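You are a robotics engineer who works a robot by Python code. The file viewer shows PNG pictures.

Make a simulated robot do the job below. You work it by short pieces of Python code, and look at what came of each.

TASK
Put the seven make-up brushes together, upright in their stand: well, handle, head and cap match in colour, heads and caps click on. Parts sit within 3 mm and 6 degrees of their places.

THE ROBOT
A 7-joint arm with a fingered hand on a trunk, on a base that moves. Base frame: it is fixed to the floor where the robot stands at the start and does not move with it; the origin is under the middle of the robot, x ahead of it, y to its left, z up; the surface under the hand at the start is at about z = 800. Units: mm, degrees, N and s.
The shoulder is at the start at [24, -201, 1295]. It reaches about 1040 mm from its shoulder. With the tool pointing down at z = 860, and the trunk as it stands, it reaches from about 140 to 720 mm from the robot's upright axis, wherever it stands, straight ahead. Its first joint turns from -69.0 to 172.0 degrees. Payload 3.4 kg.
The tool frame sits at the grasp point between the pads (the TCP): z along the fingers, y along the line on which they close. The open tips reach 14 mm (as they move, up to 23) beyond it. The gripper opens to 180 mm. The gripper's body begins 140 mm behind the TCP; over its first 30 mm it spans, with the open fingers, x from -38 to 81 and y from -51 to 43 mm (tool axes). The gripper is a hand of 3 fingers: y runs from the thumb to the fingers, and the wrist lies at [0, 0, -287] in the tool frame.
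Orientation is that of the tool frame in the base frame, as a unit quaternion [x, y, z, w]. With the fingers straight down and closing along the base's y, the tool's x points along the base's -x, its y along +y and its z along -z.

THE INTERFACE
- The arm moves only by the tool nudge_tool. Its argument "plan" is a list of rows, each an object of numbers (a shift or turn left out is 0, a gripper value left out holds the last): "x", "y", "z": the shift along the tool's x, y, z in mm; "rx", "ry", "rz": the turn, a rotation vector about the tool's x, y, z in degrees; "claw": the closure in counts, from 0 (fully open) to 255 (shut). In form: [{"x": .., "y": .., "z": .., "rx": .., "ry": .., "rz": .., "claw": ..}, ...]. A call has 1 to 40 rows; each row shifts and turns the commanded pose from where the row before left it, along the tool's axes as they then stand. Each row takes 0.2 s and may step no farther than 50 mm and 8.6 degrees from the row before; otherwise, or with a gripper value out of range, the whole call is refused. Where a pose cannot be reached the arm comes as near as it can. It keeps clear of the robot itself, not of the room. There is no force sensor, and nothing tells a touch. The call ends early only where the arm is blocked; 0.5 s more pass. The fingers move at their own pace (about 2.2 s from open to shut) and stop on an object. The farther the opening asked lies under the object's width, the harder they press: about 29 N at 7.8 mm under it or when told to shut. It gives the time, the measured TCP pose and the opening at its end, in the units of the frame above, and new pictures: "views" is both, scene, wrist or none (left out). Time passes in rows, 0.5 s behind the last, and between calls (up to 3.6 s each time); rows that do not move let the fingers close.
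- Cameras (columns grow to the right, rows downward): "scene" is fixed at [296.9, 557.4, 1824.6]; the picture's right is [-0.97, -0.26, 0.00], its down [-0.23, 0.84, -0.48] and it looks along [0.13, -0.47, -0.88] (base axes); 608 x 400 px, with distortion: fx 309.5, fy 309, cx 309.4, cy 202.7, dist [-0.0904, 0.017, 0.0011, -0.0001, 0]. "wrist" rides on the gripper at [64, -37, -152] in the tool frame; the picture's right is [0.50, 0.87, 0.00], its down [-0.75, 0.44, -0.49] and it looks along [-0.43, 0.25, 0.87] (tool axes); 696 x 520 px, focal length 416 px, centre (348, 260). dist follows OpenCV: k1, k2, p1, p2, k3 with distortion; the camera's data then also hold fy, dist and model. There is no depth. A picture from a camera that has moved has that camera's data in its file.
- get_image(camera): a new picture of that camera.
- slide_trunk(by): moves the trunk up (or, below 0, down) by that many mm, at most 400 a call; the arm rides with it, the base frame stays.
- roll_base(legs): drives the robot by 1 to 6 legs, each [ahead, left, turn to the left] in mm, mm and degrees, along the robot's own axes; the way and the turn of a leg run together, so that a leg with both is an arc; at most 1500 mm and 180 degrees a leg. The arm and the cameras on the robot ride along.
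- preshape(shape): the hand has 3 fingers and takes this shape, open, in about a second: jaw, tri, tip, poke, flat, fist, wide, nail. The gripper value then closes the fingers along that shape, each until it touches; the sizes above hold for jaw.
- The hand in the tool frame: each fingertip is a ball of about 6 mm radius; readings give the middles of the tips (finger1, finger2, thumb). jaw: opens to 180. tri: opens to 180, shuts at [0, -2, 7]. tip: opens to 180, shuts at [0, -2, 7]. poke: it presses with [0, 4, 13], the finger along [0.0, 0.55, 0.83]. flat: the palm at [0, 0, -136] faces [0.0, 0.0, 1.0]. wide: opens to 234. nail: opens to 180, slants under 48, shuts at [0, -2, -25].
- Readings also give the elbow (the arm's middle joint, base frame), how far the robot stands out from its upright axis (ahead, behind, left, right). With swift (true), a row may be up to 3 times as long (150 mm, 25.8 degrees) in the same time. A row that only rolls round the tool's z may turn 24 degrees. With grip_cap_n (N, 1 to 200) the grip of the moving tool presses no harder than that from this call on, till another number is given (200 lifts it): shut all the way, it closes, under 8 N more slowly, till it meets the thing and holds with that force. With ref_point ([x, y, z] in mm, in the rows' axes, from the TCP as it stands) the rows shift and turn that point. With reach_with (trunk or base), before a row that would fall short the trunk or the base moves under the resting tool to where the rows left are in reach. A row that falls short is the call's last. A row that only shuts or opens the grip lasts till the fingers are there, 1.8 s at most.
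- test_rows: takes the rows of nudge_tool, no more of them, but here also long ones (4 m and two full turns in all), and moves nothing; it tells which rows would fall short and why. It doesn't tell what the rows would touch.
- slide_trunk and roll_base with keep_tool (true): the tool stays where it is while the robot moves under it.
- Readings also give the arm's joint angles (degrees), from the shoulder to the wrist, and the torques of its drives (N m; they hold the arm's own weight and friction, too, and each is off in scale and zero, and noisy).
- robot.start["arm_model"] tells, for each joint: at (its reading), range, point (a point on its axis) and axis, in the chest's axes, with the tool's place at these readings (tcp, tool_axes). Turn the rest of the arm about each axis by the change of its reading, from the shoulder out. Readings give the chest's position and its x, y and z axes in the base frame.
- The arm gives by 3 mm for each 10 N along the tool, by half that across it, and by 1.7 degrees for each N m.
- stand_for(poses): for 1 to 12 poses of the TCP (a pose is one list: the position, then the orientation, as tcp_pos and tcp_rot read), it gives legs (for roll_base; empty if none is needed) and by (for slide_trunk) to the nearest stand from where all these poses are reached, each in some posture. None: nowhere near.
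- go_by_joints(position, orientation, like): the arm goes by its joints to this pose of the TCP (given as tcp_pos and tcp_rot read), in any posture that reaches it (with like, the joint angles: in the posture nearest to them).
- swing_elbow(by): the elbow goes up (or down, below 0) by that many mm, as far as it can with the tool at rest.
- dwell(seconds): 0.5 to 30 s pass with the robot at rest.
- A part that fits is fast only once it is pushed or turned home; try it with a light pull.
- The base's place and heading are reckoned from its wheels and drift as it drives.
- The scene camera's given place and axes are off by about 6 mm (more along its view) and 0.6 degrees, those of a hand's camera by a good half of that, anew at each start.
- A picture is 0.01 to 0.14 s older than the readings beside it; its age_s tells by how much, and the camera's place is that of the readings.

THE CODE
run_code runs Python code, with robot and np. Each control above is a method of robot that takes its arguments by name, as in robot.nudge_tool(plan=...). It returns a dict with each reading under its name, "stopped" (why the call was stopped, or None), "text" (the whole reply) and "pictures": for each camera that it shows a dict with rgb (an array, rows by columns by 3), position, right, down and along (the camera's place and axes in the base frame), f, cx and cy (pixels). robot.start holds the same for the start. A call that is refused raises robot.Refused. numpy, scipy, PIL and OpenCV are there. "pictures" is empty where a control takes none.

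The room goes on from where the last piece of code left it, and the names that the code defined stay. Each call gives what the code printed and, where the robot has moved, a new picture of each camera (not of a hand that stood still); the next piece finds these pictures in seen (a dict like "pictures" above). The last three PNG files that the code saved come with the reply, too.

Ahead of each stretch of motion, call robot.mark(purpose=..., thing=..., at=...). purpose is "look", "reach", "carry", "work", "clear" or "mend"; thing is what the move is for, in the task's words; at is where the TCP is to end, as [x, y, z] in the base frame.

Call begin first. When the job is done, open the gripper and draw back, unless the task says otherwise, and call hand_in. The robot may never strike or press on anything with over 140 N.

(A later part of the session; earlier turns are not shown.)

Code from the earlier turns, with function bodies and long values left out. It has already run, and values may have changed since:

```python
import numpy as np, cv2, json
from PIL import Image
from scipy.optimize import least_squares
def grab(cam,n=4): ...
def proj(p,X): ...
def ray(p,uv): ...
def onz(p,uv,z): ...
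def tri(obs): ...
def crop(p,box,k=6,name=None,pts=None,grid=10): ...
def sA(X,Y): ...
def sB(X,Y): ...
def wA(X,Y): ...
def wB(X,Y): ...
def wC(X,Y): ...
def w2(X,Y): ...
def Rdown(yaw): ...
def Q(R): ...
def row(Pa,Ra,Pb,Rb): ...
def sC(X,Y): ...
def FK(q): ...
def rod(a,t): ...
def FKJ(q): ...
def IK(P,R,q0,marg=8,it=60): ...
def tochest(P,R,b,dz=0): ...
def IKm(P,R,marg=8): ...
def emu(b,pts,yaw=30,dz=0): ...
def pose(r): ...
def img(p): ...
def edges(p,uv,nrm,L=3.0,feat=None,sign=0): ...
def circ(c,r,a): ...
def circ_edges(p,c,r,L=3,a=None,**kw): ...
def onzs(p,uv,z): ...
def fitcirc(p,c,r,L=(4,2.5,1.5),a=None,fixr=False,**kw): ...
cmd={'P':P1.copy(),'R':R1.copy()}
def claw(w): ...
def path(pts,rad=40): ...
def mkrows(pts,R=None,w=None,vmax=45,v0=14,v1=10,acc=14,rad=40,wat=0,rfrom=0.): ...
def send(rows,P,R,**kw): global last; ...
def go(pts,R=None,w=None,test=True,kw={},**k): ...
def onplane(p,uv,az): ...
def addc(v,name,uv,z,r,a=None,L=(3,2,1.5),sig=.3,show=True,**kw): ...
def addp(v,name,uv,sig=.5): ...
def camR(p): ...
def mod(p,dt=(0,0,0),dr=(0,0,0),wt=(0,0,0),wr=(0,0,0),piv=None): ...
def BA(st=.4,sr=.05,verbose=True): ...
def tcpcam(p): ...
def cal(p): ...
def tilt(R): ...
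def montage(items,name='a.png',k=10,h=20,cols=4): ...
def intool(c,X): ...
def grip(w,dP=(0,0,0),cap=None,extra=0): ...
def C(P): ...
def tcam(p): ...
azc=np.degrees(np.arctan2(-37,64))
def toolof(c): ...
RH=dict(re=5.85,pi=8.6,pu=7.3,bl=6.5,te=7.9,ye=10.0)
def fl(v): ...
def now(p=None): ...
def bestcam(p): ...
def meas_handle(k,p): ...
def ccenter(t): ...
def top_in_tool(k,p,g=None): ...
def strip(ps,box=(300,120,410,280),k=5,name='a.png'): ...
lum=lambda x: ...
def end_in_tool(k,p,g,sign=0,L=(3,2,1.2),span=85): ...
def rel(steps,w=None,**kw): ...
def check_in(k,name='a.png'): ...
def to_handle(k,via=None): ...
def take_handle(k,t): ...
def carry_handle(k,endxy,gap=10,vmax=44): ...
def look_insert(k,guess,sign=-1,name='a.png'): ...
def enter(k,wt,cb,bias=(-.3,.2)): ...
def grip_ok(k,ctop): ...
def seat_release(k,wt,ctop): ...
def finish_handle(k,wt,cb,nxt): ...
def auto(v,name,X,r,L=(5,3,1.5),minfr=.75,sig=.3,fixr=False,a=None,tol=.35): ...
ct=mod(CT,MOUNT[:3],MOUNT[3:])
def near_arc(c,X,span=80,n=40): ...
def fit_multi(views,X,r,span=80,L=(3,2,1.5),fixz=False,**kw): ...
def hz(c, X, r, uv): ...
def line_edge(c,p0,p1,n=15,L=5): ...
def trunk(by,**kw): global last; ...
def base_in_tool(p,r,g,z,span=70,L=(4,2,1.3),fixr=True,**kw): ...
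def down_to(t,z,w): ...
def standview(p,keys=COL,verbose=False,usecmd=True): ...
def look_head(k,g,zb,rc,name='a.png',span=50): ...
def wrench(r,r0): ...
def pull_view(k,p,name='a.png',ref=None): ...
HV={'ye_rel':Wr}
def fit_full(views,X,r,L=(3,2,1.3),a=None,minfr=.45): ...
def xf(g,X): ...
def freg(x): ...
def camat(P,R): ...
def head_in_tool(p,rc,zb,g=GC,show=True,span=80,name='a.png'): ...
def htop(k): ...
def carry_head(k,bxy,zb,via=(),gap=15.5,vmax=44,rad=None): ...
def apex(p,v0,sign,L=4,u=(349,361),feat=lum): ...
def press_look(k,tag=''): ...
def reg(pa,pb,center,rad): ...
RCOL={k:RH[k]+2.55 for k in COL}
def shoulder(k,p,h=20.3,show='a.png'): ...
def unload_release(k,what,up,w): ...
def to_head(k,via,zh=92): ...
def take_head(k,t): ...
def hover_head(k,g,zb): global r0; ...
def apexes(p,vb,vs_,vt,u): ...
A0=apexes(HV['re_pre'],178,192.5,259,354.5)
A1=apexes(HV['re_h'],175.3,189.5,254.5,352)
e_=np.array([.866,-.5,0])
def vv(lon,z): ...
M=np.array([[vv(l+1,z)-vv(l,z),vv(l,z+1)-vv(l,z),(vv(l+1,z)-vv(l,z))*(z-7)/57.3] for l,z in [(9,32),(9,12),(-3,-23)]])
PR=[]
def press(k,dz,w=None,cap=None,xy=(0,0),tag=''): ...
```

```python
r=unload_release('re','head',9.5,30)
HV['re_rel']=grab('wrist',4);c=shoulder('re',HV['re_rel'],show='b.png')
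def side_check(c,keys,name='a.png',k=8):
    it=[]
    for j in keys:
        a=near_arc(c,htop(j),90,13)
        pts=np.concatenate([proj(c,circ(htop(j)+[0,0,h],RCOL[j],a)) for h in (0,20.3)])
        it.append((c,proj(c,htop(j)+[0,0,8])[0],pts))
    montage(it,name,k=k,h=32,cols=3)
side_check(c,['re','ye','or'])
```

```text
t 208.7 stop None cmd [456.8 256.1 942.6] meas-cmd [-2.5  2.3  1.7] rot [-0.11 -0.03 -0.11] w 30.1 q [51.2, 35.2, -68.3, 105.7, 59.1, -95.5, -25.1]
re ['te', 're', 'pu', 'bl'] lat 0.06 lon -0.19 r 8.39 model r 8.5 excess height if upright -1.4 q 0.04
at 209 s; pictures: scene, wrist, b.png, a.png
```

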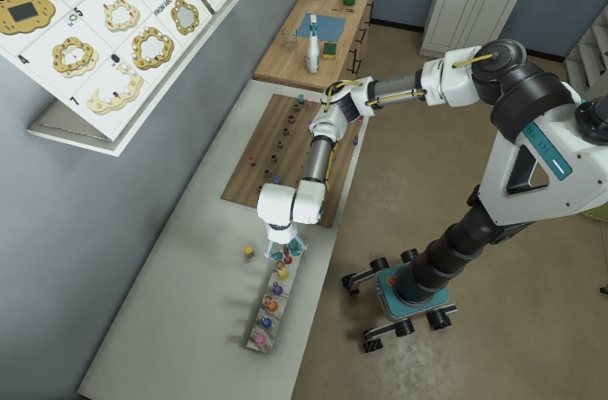

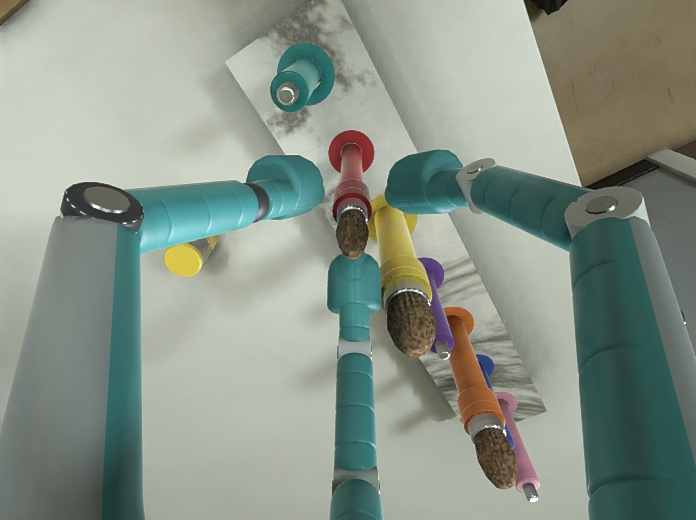

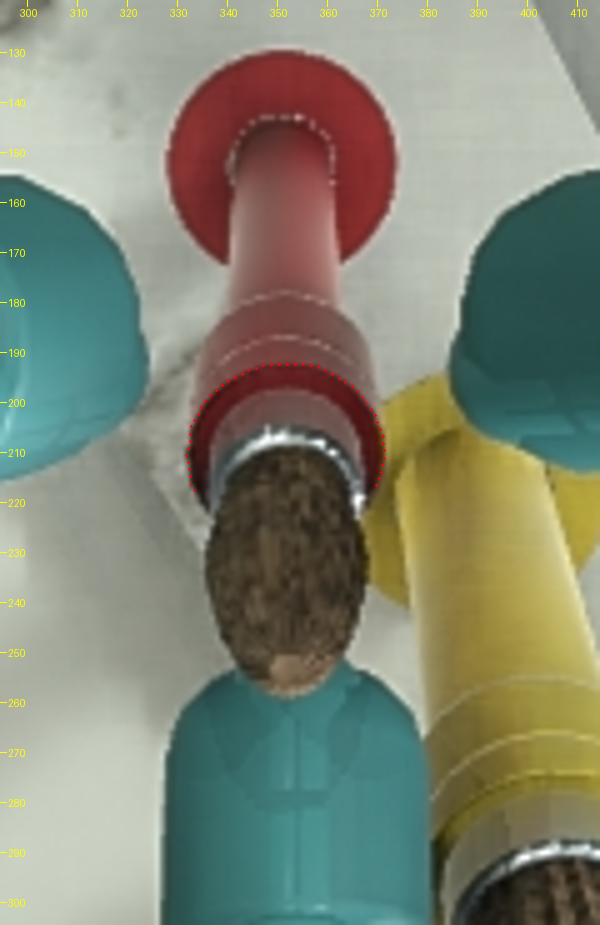

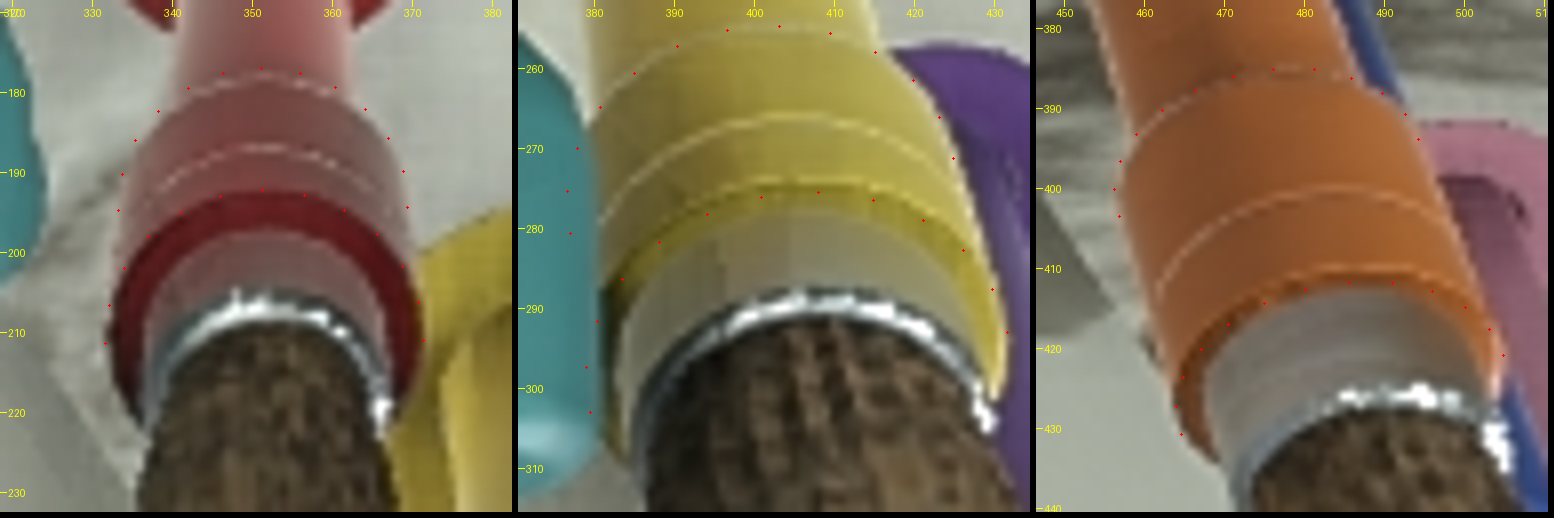

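```python
t=to_head('te',[[470,60,985]]);Image.open('a.png').save('b.png')
assert np.abs(t[:2]).max()<6
Xb,zb=take_head('te',t)
```

```text
t 212.5 stop None cmd [ 435.  -246.7  899.2] meas-cmd [-2.5  2.7  0.9] rot [ 0.    0.   -0.11] w 40.1 q [24.2, 101.1, -74.5, 121.6, 68.2, -42.9, -56.0]
te base [ 434.5 -246.9  808.6] r 10.08 shoulder [ 434.8 -246.7  828.9] 10.56 model 10.55 in tool [-0.36 -0.84 90.18] [-0.77 -0.88 69.88]
t 214.1 stop None cmd [ 436.2 -246.6  841.4] meas-cmd [-1.7  1.6  0.7] rot [ 0.    0.   -0.11] w 32.5 q [21.6, 94.2, -76.5, 115.0, 63.1, -39.9, -53.6]
z by camera 33.1 by reading 32.7
base [ 1.16 -0.54 32.6 ] 0.06 shoulder [ 1.6  -0.78 12.3 ] r 10.47 0.08
offset [ 0.78 -0.36  0.3 ]
t 215.3 stop None cmd [ 436.2 -246.6  841.4] meas-cmd [-1.7  1.6  1. ] rot [ 0.    0.   -0.11] w 19.5 q [21.6, 94.2, -76.5, 115.0, 63.1, -39.9, -53.6]
tips [[11.1, 6.3, 5.9], [-10.1, 4.9, 5.6], [-0.1, -12.5, 5.9]]
(array([ 0.9, -0.4]), np.float64(12.2))
base [ 1.58  1.58 32.6 ] 0.34 shoulder [ 1.39  2.25 12.3 ] r 9.48 0.32
at 215 s; pictures: scene, wrist, b.png, a.png
```

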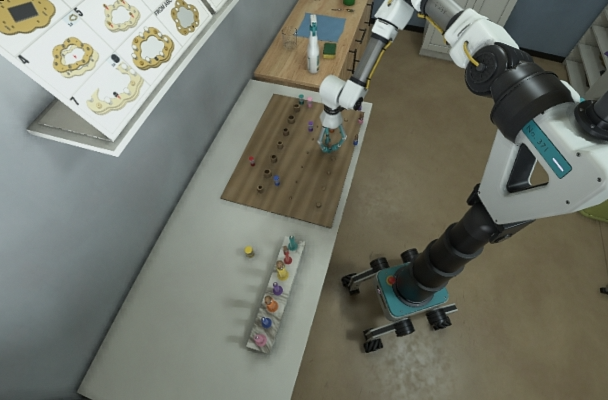

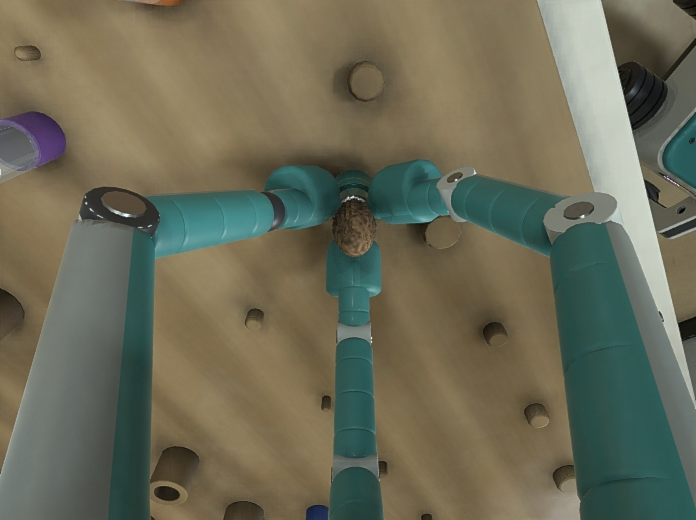

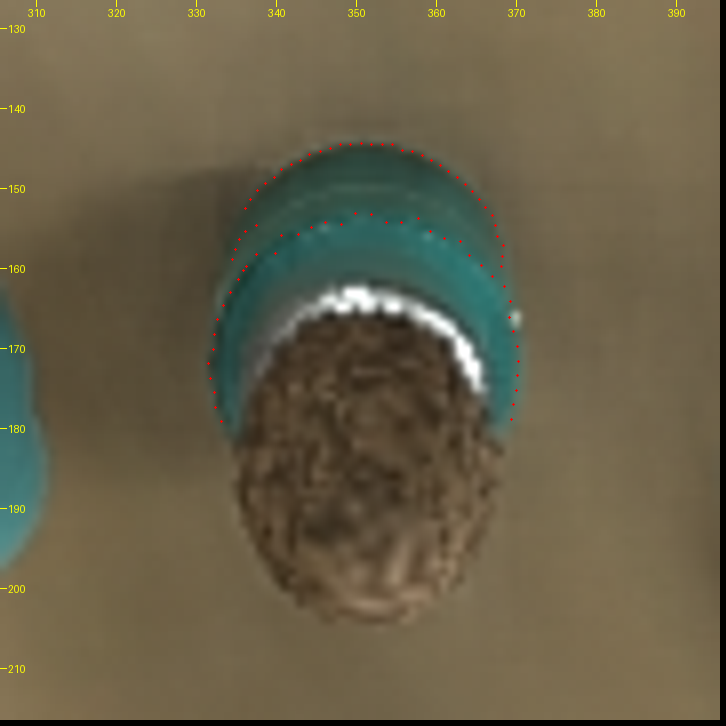

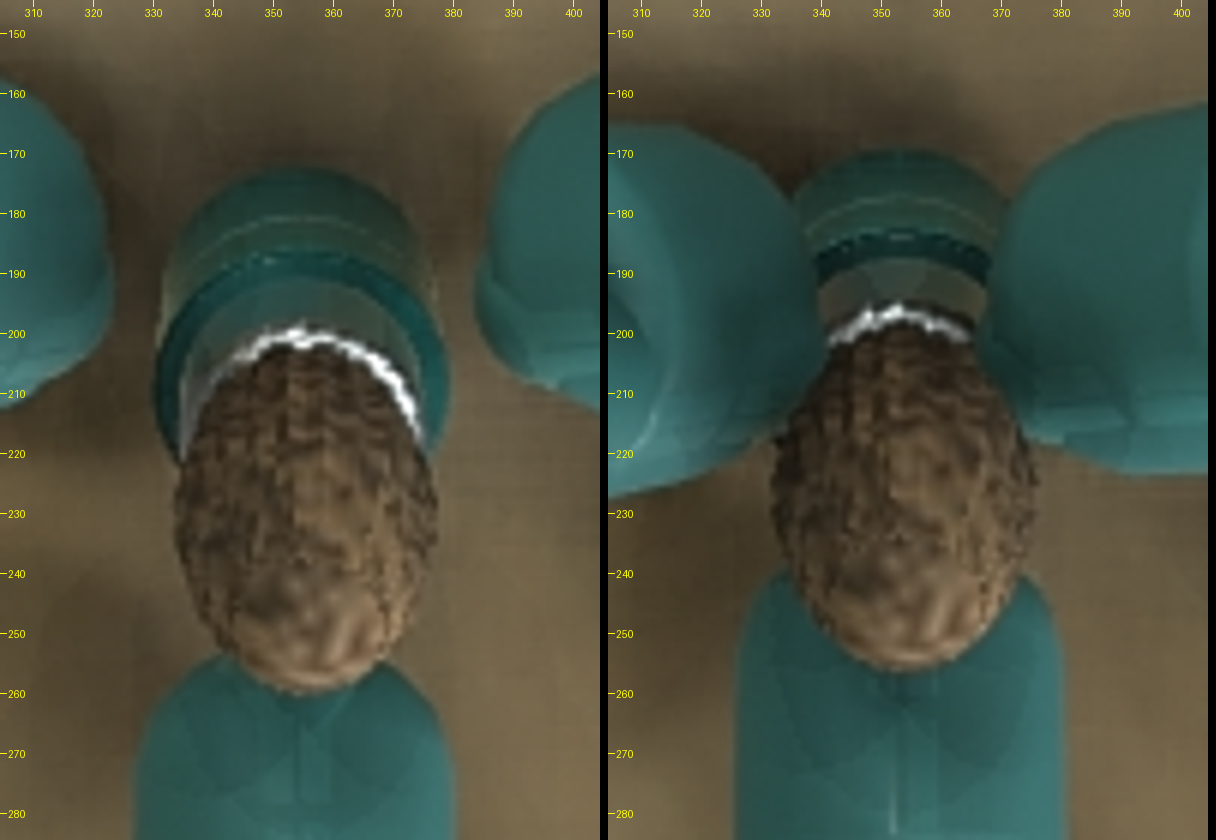

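```python
import inspect
p0=now()
r=carry_head('te',[2,-1.5],32.6,via=[[p0[0],p0[1],895],[455,-50,940],[462,120,992]],rad=[30,80,80,28])
ht,Xt,Xb=hover_head('te',[2,-1.5],32.6)
print(ht,Xt,Xb)
```

```text
t 219.2 stop None cmd [457.3 205.  957.1] meas-cmd [-2.6  2.3  3. ] rot [-0.11 -0.03 -0.11] w 17.2 q [49.7, 42.6, -66.3, 113.1, 61.2, -95.9, -25.3]
wells ['te', 'ye', 'pu', 'or'] tool-cmd [-1.65  1.37  1.59] tilt [-0.1  -0.07] handle top in tool [ 1.72 -2.12 48.3 ] base [ 3.1  -2.58 32.6 ] 0.18 diff [-1.38  0.46 15.7 ] [[11.1, 6.3, 5.9], [-10.1, 4.9, 5.6], [-0.1, -12.5, 5.9]]
top edge [ 1.28 -1.37 48.3 ] 0.13
[ 1.72081937 -2.12065053 48.29634633] [ 1.28425035 -1.36910193 48.29634633] [ 3.10154164 -2.58034125 32.6       ]
at 219 s; pictures: scene, wrist, b.png, a.png
```

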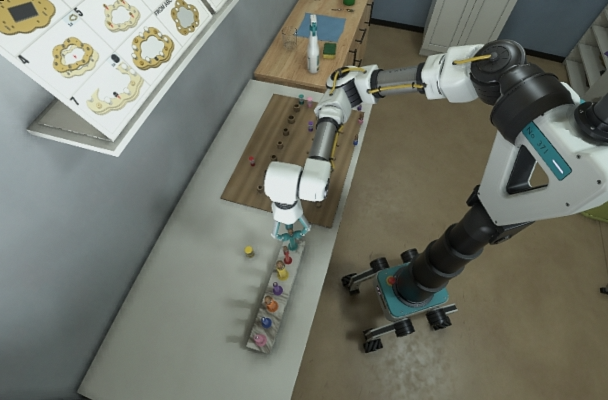

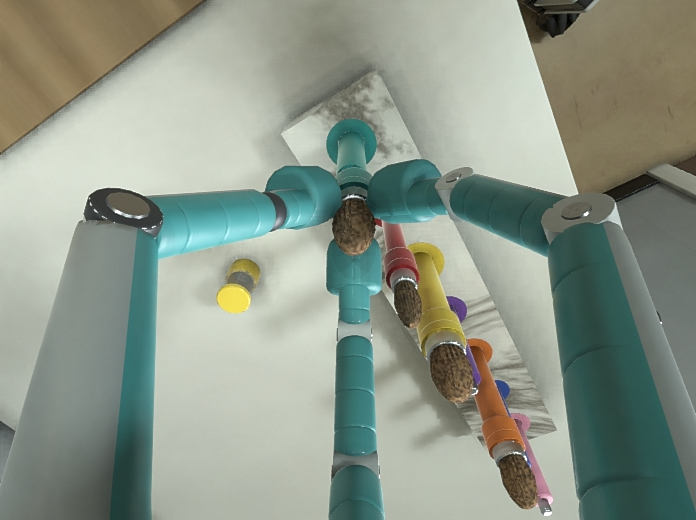

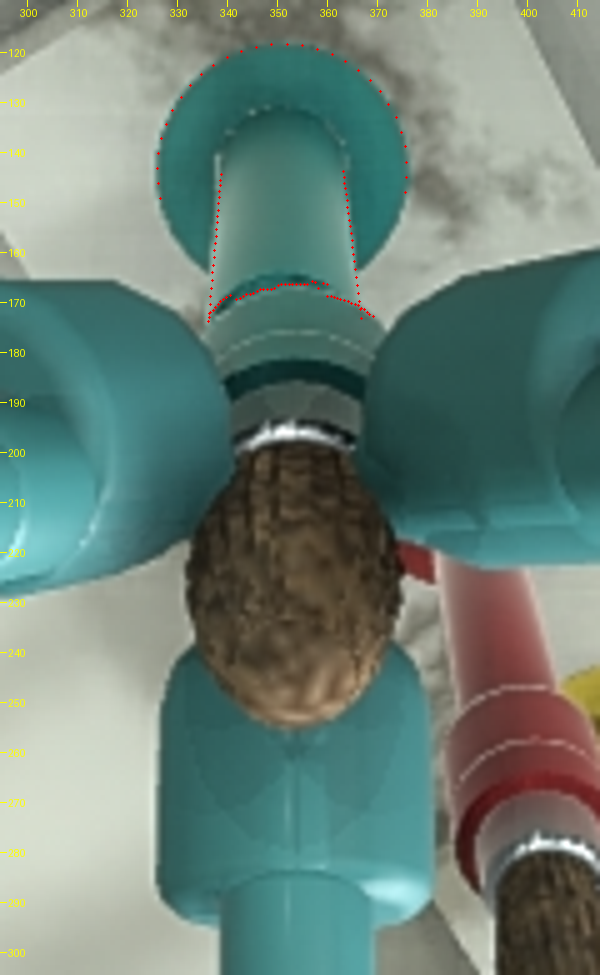

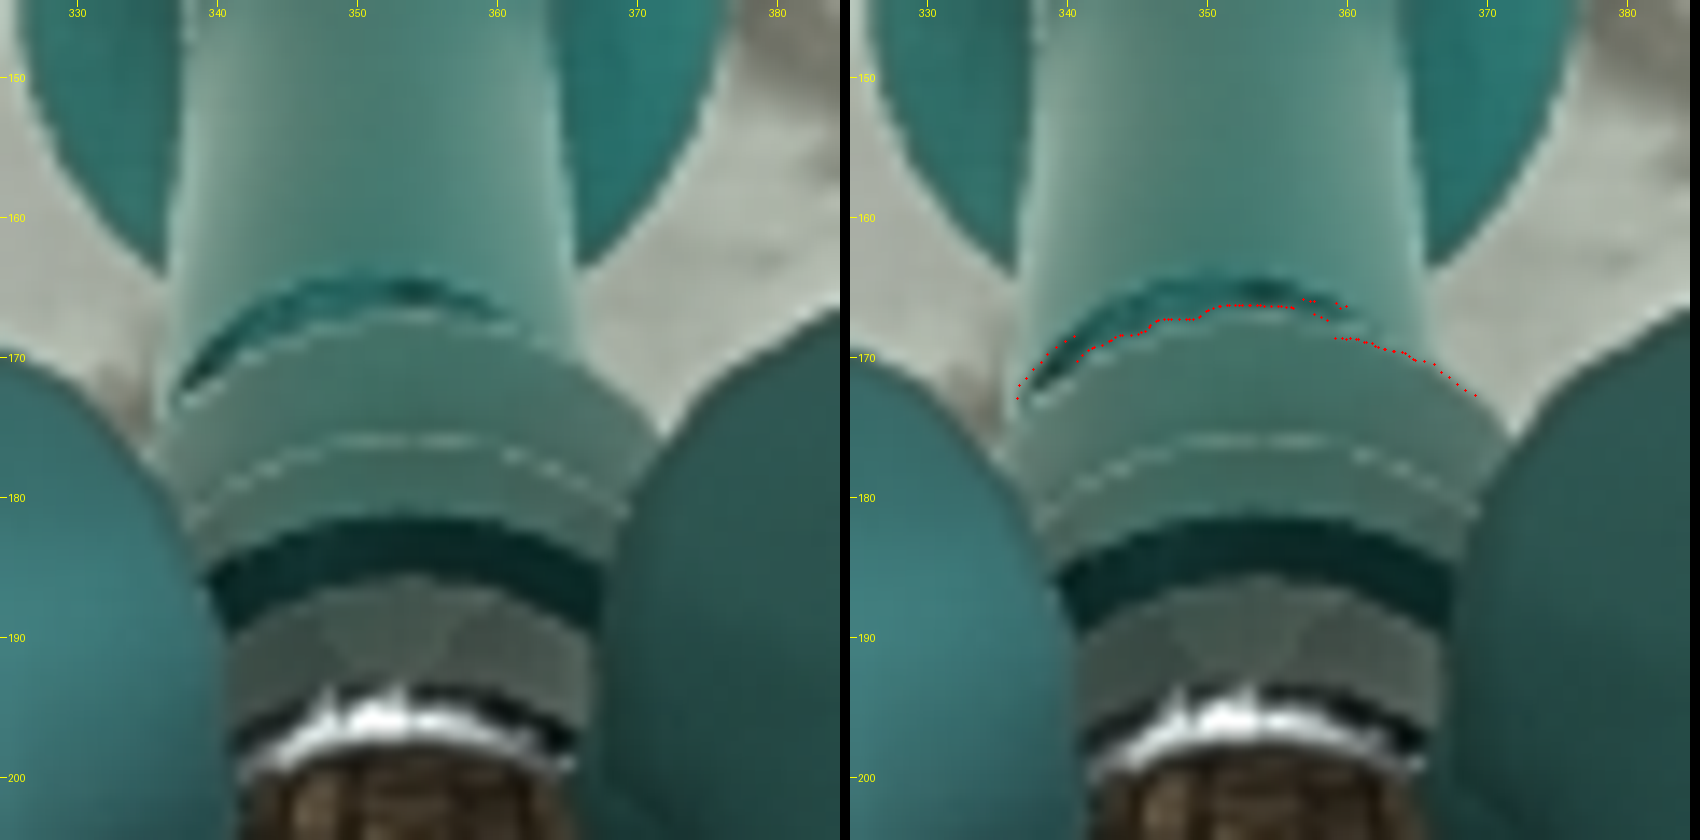

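```python
p=HV['te_h'];tc=tcam(p)
def circ_from_px(tc,px,z,r):
    Q=onzs(tc,np.array(px,float),z)[:,:2]
    o=least_squares(lambda c_:np.hypot(*(Q-c_).T)-r,np.array([1.,-1.]));return o.x,np.abs(o.fun).max()
basepx=[(334.7,176.6),(337,173.5),(340,171),(345,168.3),(353,166.5),(361,168),(366,170.5),(371.3,175.3)]
toppx=[(337,171.5),(340,167.9),(344,165.3),(351,164.1),(357,165),(360,166.6)]
for z in (32.6,34,35.5):
    b,e=circ_from_px(tc,basepx,z,RCOL['te']-.15);print(z,b.round(2),round(e,2))
t,e=circ_from_px(tc,toppx,48.3,RH['te']);print('top',t.round(2),e)
print(onzs(tc,np.array([(336.5,163),(365.8,163)]),52))
im=Image.new('RGB',(1700,840));bx=(325,145,385,205)
b,e=circ_from_px(tc,basepx,33.5,RCOL['te']-.15)
a=np.radians(azc+np.linspace(-80,80,25))
im.paste(crop(p,bx,14,pts=np.r_[proj(tc,circ(np.r_[b,33.5],RCOL['te']-.15,a)),proj(tc,circ(np.r_[t,48.3],RH['te'],a))]),(0,0));im.paste(crop(p,bx,14,pts=np.array(basepx+toppx)),(850,0));im.save('a.png')
strip([HV['te_pre'],HV['te_g'],p],(315,150,395,270),7)
```

```text
32.6 [ 3.2  -2.19] 0.1
34 [ 2.86 -1.98] 0.08
35.5 [ 2.49 -1.76] 0.07
top [ 1.87 -2.71] 0.10230720867879217
[[  4.68206219 -12.56268996  52.        ]
 [ 11.97857625   0.04338872  52.        ]]
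at 219 s; pictures: a.png
```

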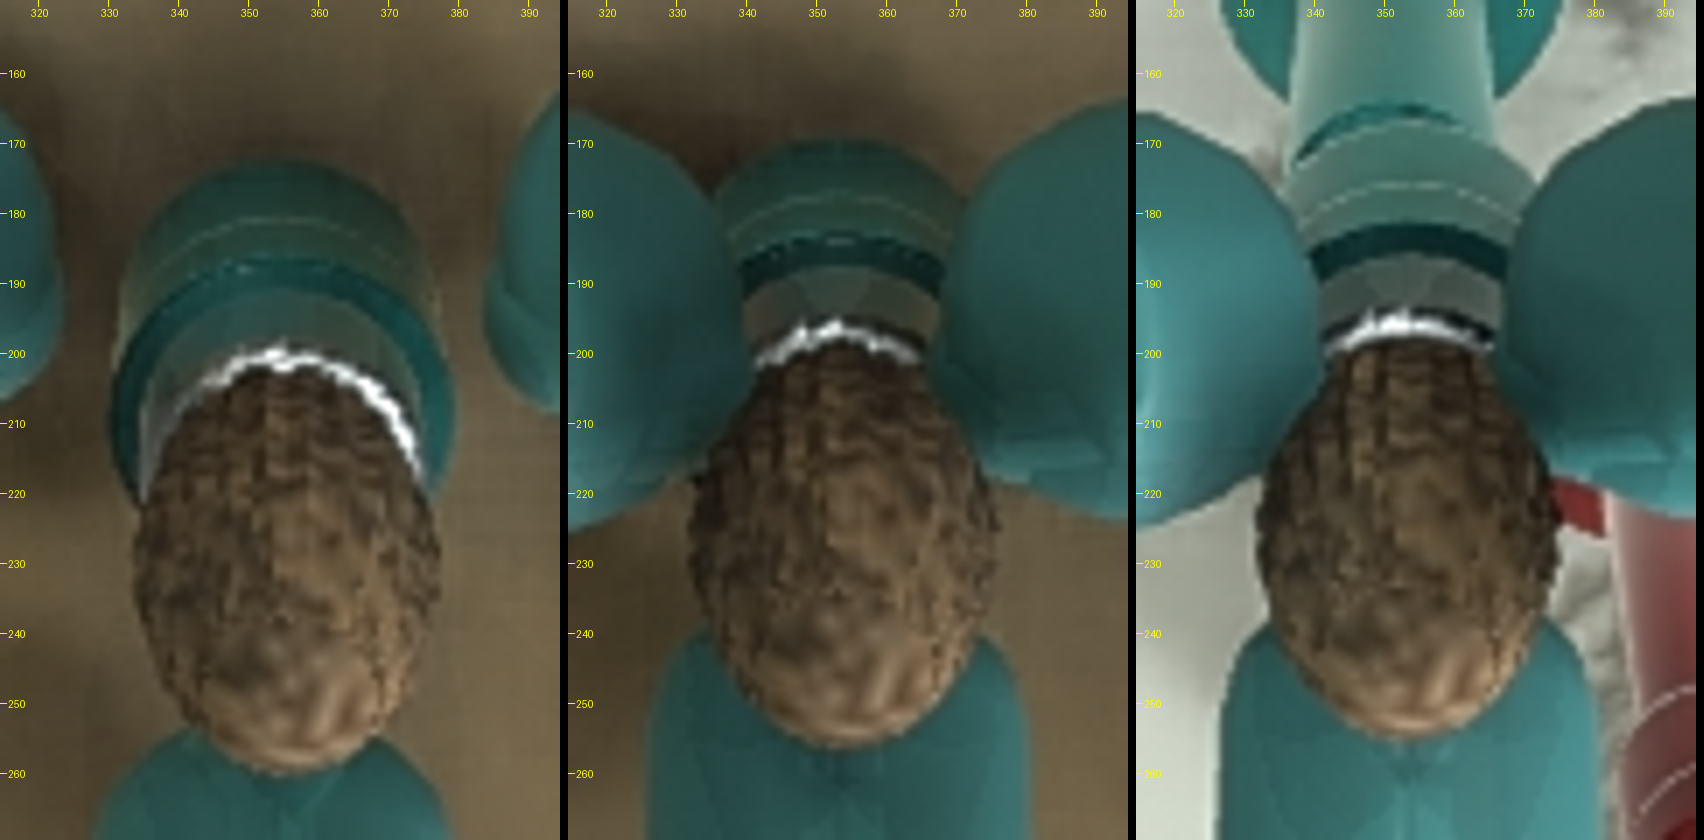

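```python
PR=[]
robot.mark(purpose='work',thing='teal head',at=fl(htop('te')+[0,0,31]))
r=rel([(-1.15,-.35,2.5),(0,0,2.5),(0,0,2.5),(0,0,2.0),(0,0,1.5)])
p,ht=press_look('te','lowered')
strip([HV['te_h'],p],(315,140,395,270),7)
```

```text
t 220.5 stop None cmd [458.4 205.2 946.1] meas-cmd [-0.8  3.2  5. ] rot [ 0.17 -0.19 -0.11] w 17.8 q [49.2, 42.4, -66.6, 112.0, 60.4, -94.9, -25.9]
lowered top in tool [ 3.68 -1.75 39.96] give [-1.06  1.59  4.27] F [-0.1 -1.   6.1] w 17.8 tips (array([ 0.9, -0.4]), np.float64(12.2)) [5.9 5.6 5.9] 5
at 221 s; pictures: scene, wrist, a.png
```

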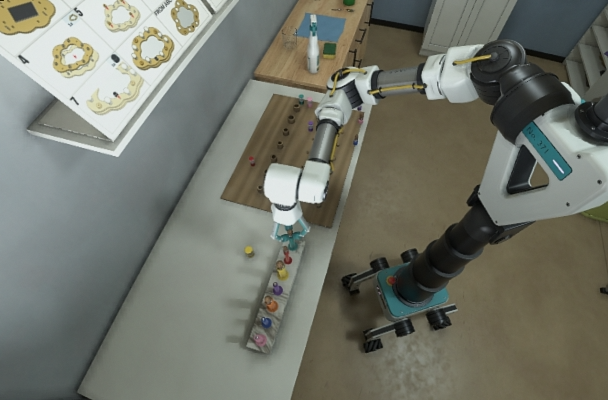

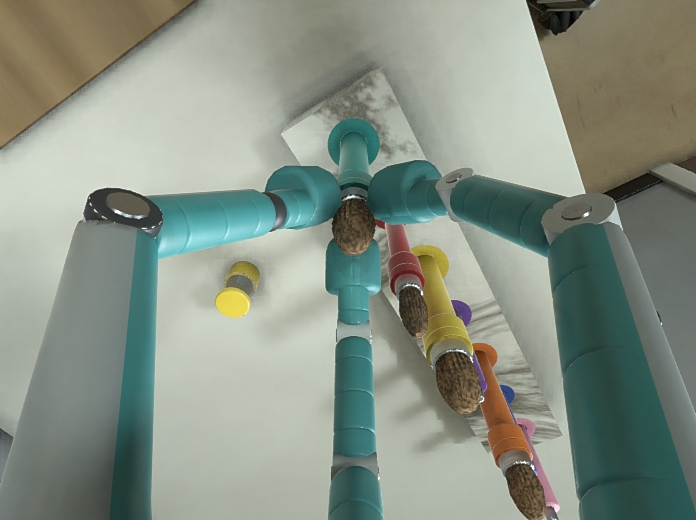

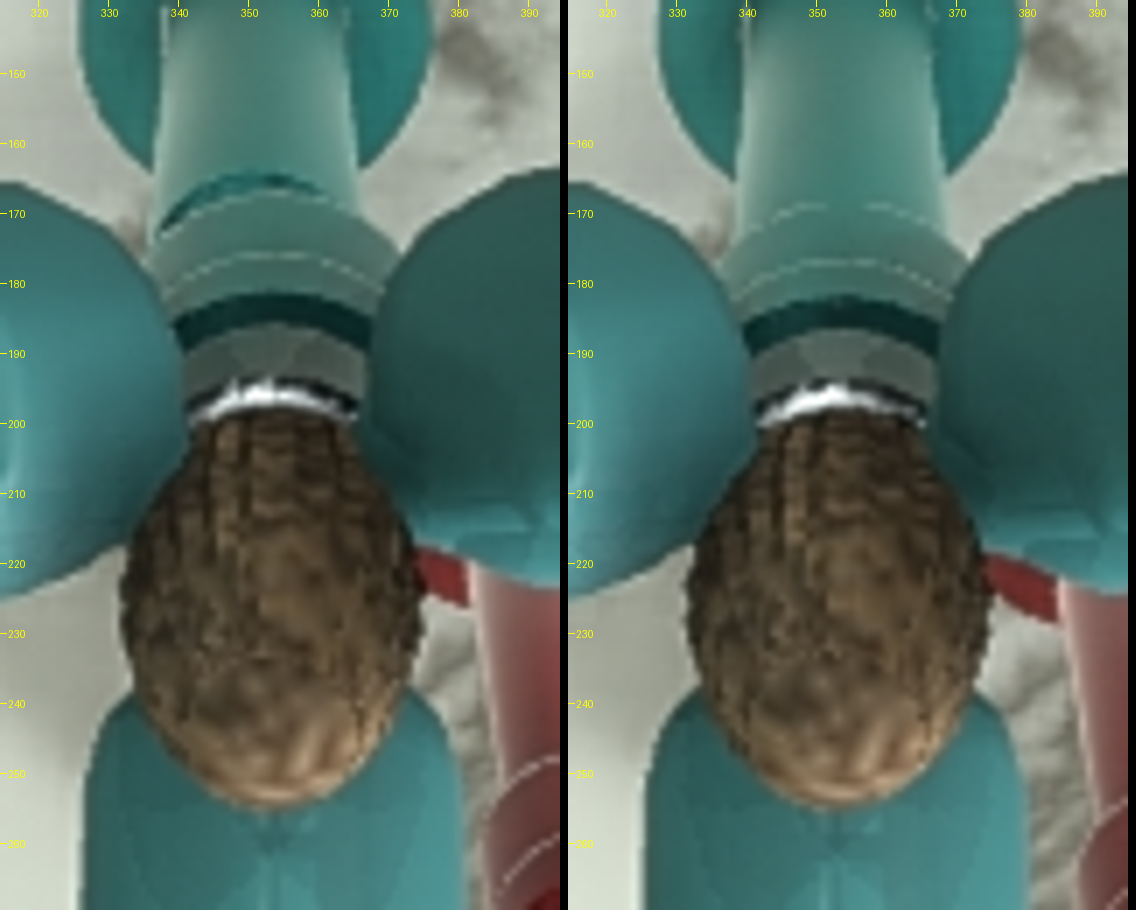

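```python
p,ht=press('te',11,w=5.5,cap=18,xy=(.4,.1),tag='press')
strip(PR,(315,140,395,270),7)
```

```text
t 222.4 stop None cmd [458.  205.1 935.1] meas-cmd [-1.5  3.   9.8] rot [ 0.2  -0.3  -0.22] w 18.8 q [48.6, 42.2, -67.0, 111.5, 59.5, -94.1, -26.1]
press top in tool [ 3.55 -2.18 33.04] give [-1.1   2.    8.36] F [ 0.7  1.2 10.3] w 18.8 tips (array([ 1.3, -0.6]), np.float64(12.0)) [5.9 4.  5.9] 5
at 222 s; pictures: scene, wrist, a.png
```

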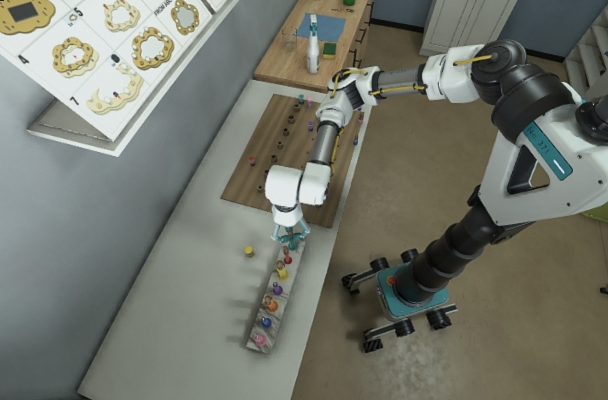

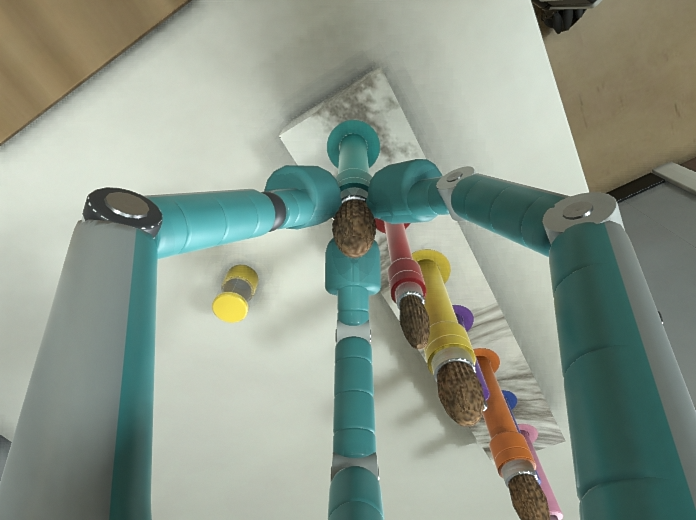

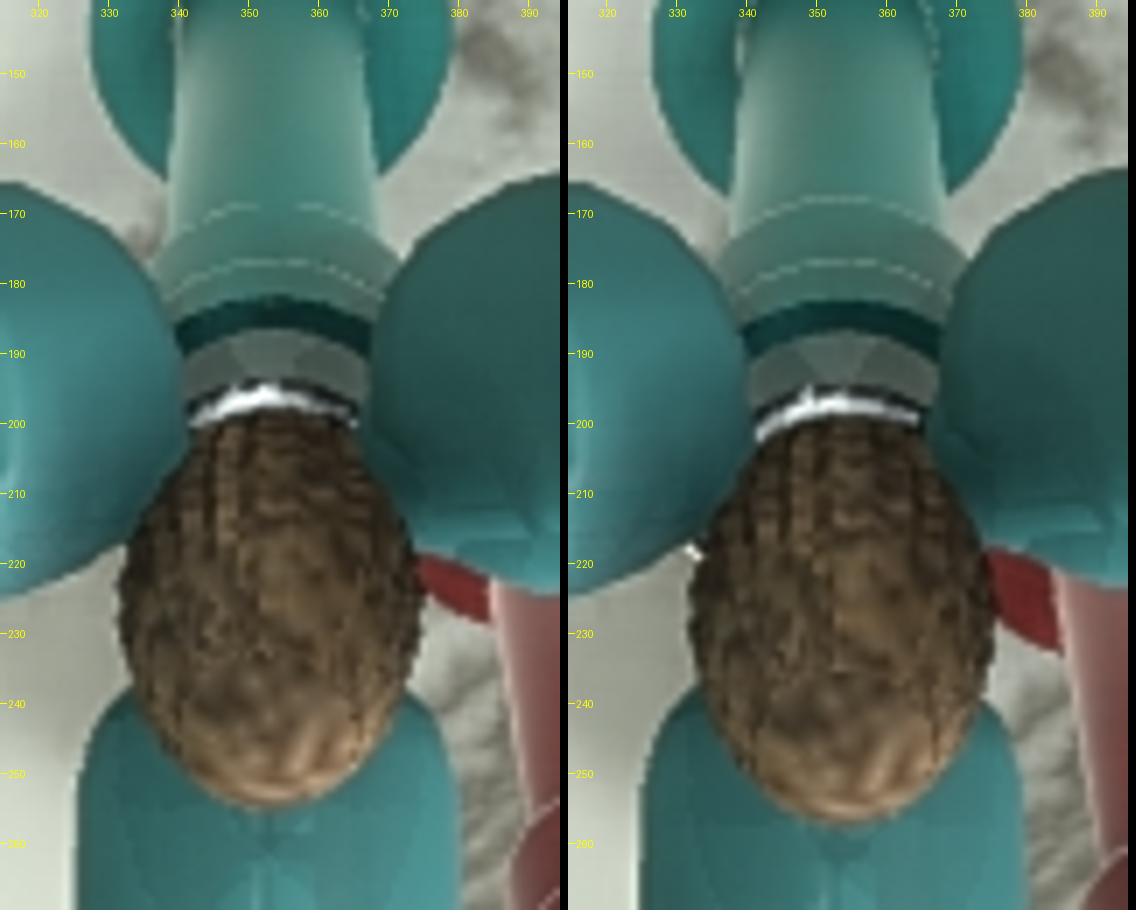

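```python
p,ht=press('te',3.5,tag='press2')
strip(PR,(315,140,395,270),7)
```

```text
t 223.5 stop None cmd [458.  205.1 931.6] meas-cmd [-1.8  4.2  7.6] rot [ 0.2  -0.3  -0.11] w 20.1 q [48.3, 42.1, -67.2, 111.1, 59.2, -93.7, -26.3]
press2 top in tool [ 3.02 -2.52 28.29] give [-1.67  2.06  7.1 ] F [ 0.3  0.  11.1] w 20.1 tips (array([ 1.8, -1.1]), np.float64(12.8)) [6.2 5.5 5.7] 5
at 224 s; pictures: scene, wrist, a.png
```

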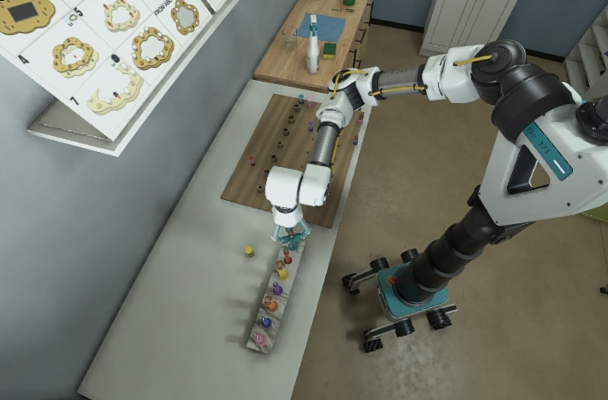

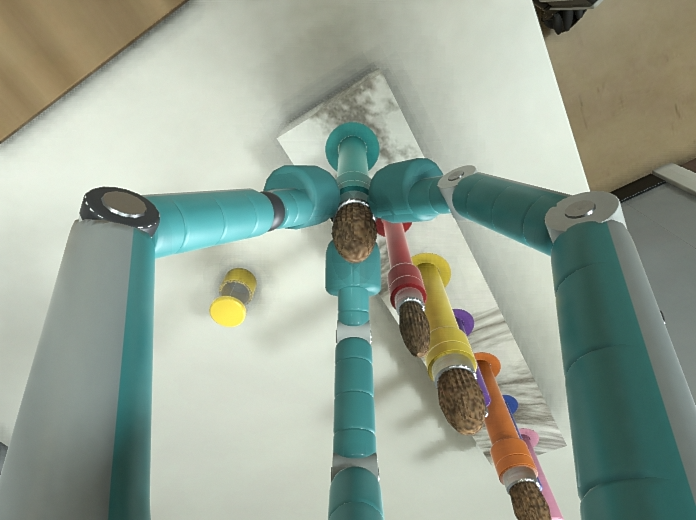

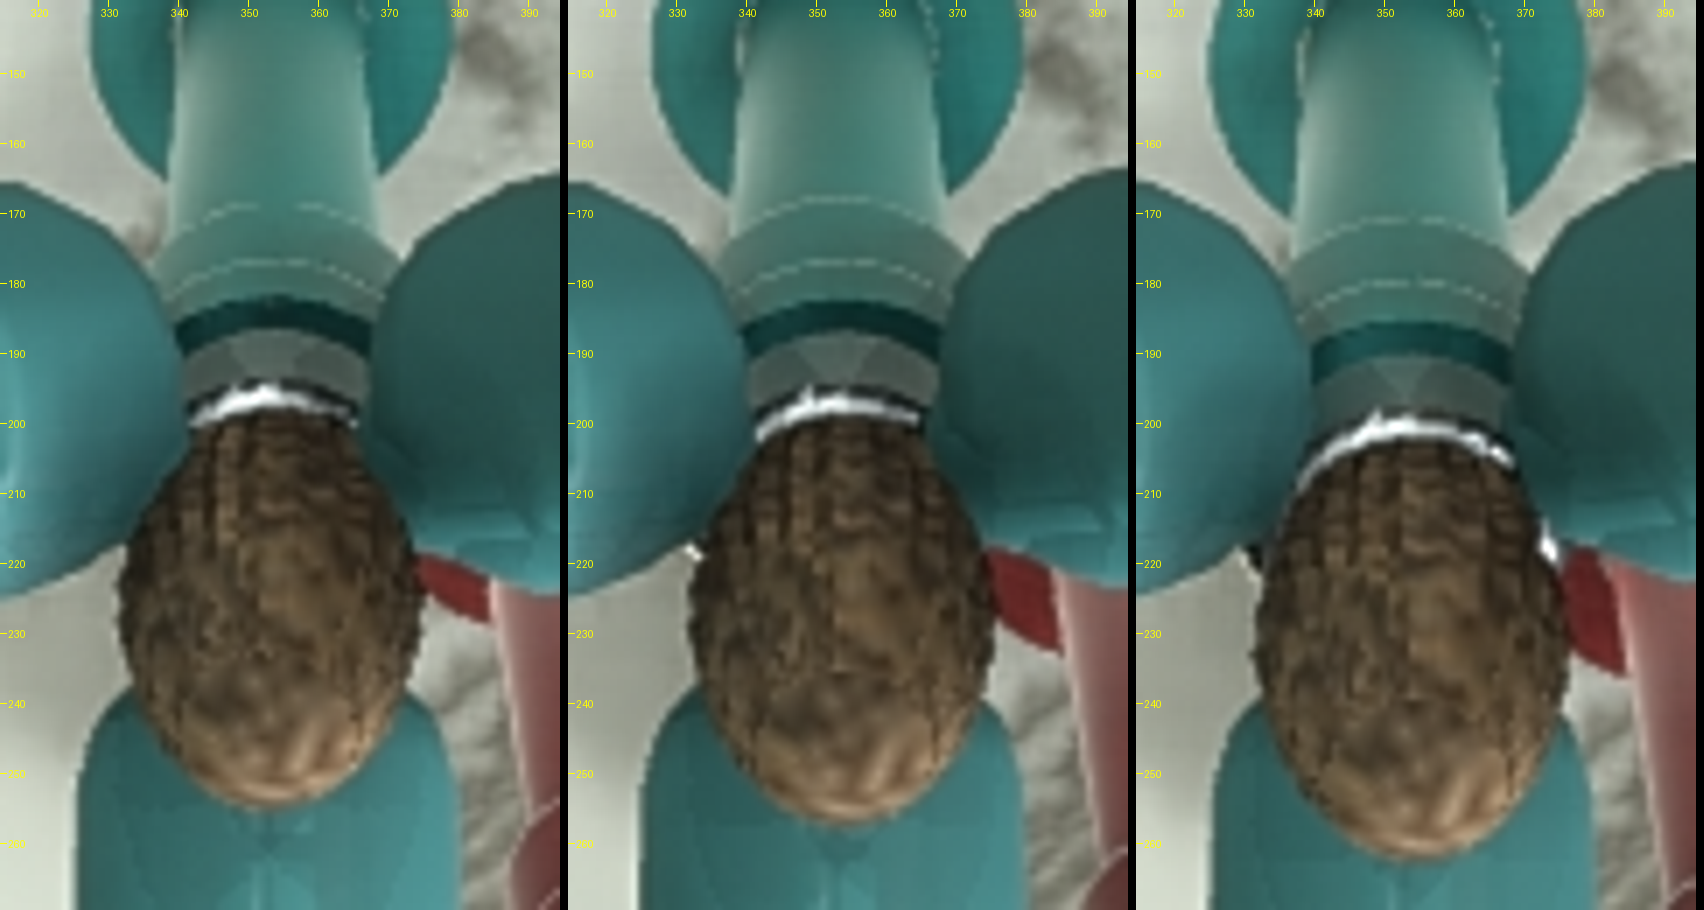

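```python
def collar_cmp(k,p):
    c,ks,dx=standview(p);out=[]
    for h in (0,20.3):
        a=near_arc(c,htop(k),35,9)
        u=proj(c,circ(htop(k)+[0,0,h],RCOL[k]-(.15 if h==0 else 0),a));out.append(u)
    print('apex rows expected',[round(u[:,1].min(),1) for u in out]);return np.concatenate(out)
im=Image.new('RGB',(1700,720))
for i,p in enumerate(PR):
    u=collar_cmp('te',p);im.paste(crop(p,(330,150,378,210),11,pts=u),(i*565,0))
im.save('a.png')
```

```text
apex rows expected [np.float64(161.8), np.float64(175.1)]
apex rows expected [np.float64(166.0), np.float64(180.4)]
apex rows expected [np.float64(169.6), np.float64(184.6)]
at 224 s; pictures: a.png
```

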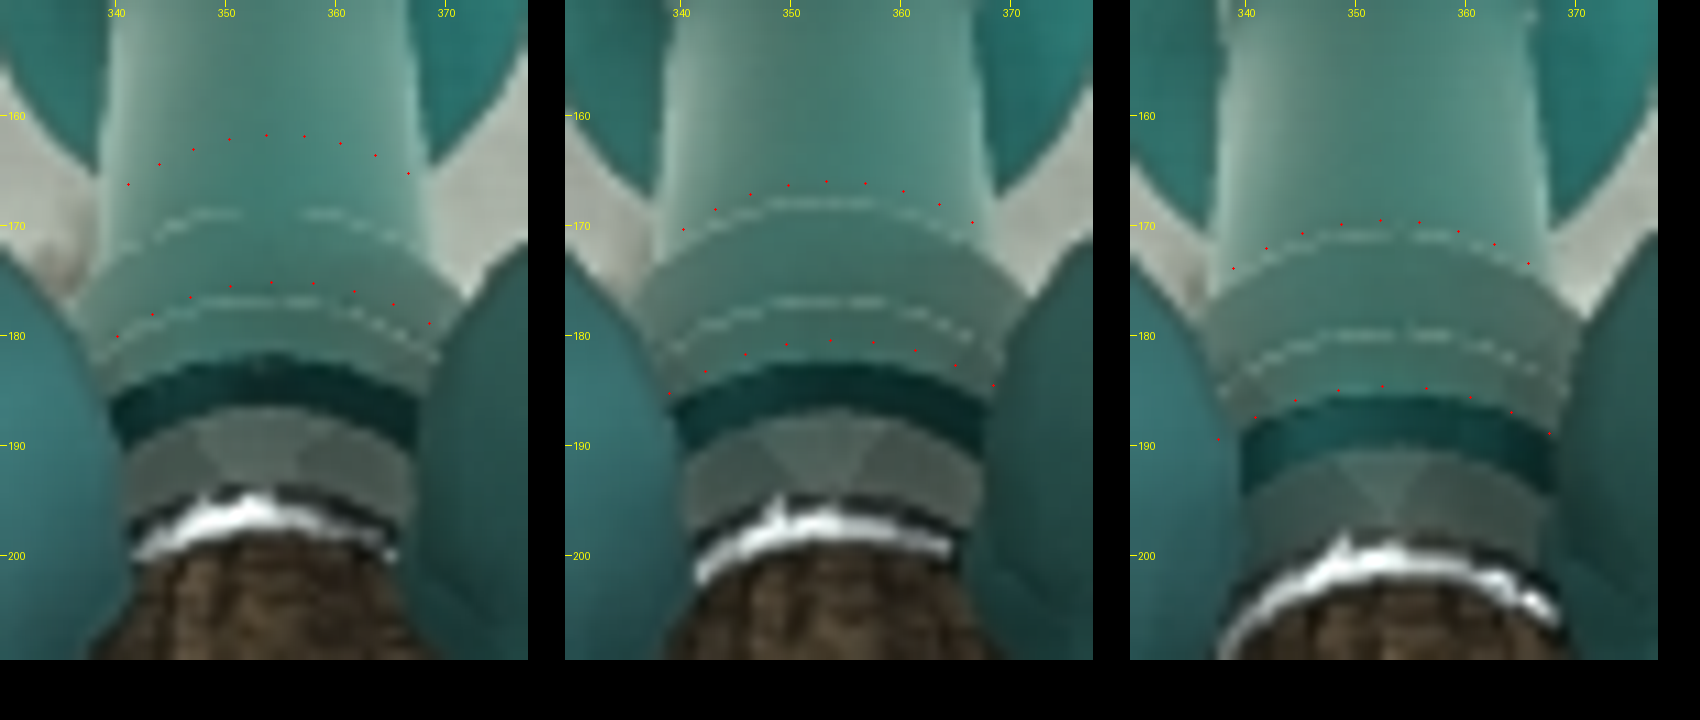

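```python
p,ht=press('te',3.5,tag='press3')
im=Image.new('RGB',(1700,720))
for i,p in enumerate(PR[-3:]):
    u=collar_cmp('te',p);im.paste(crop(p,(330,150,378,210),11,pts=u),(i*565,0))
im.save('a.png')
```

```text
t 224.6 stop None cmd [458.  205.1 928.1] meas-cmd [-1.7  4.3 11.6] rot [ 0.31 -0.28  0.  ] w 19.7 q [48.3, 42.0, -67.1, 110.8, 59.2, -93.5, -26.5]
press3 top in tool [ 4.13 -3.24 28.05] give [-1.    3.17 10.38] F [-0.2 -0.  17.1] w 19.7 tips (array([ 1.3, -0.9]), np.float64(12.0)) [4.5 4.7 5. ] 3
apex rows expected [np.float64(166.0), np.float64(180.4)]
apex rows expected [np.float64(169.5), np.float64(184.6)]
apex rows expected [np.float64(166.8), np.float64(181.7)]
at 225 s; pictures: scene, wrist, a.png
```

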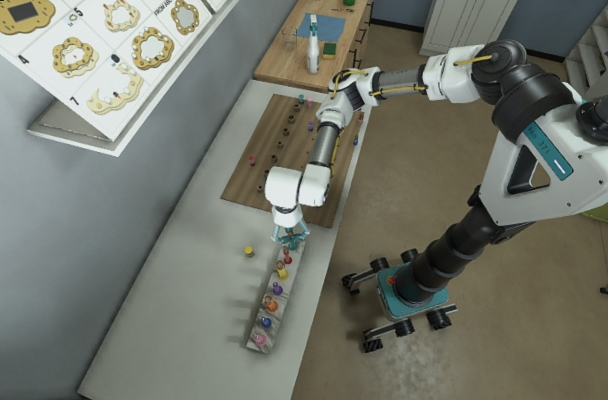

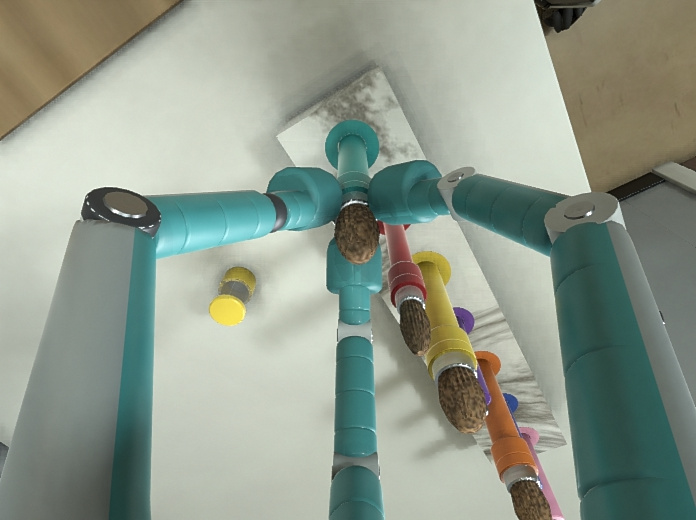

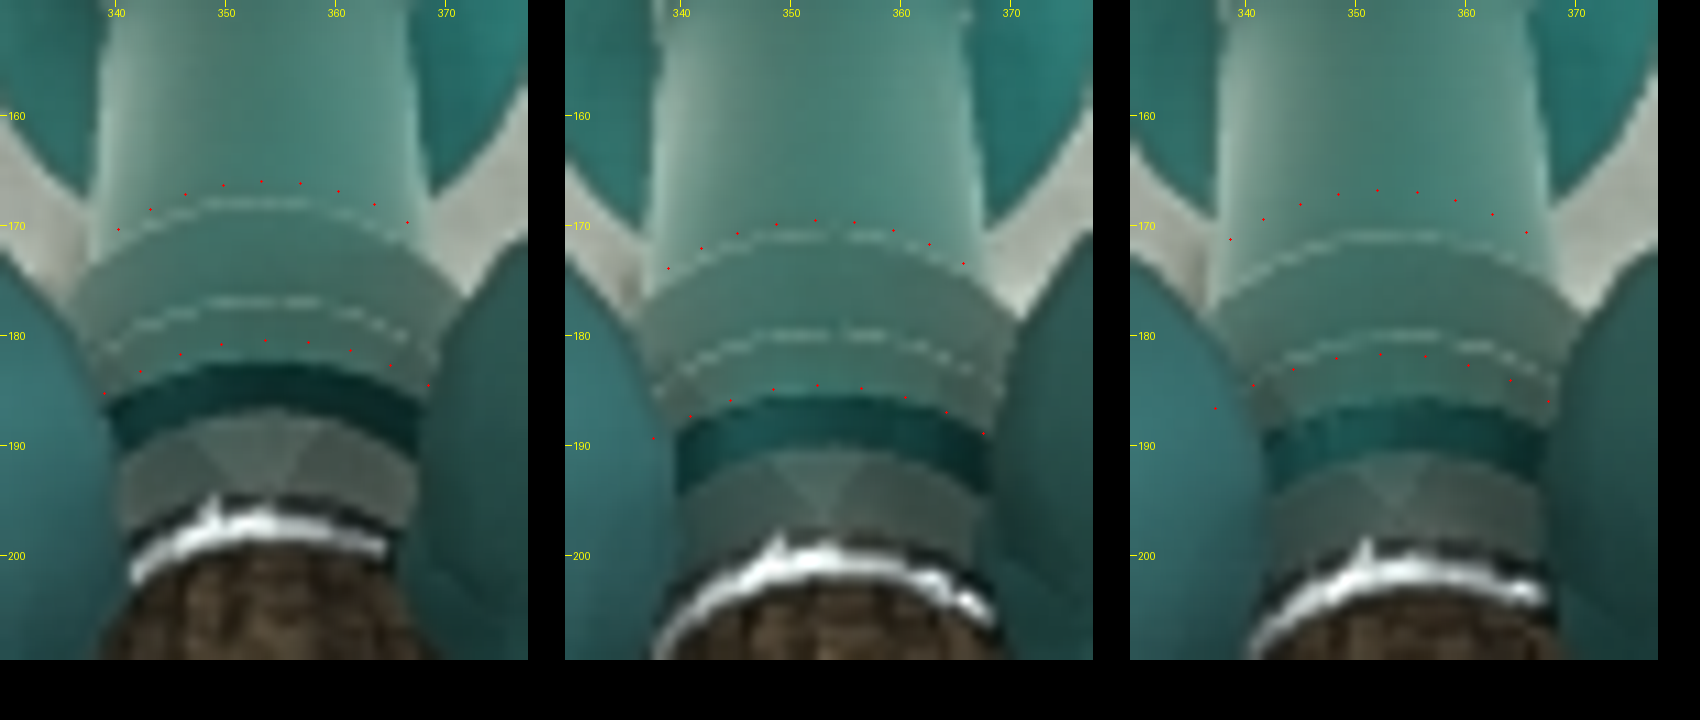

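```python
r=unload_release('te','head',9,17.3+16)
p=grab('wrist',4);c=shoulder('te',p);HV['te_done']=p
u=collar_cmp('te',p);crop(p,(320,140,390,280),7,'b.png',pts=u)
```

```text
t 226.5 stop None cmd [458.  205.1 937.1] meas-cmd [-1.   2.3 -0. ] rot [-0.08 -0.14 -0.11] w 33.2 q [48.3, 42.2, -67.2, 111.3, 59.3, -93.9, -26.2]
te ['te', 're', 'ye', 'or'] lat 0.05 lon -0.47 r 10.56 model r 10.55 excess height if upright -2.1 q 0.07
apex rows expected [np.float64(172.9), np.float64(188.1)]
at 227 s; pictures: scene, wrist, a.png, b.png
```

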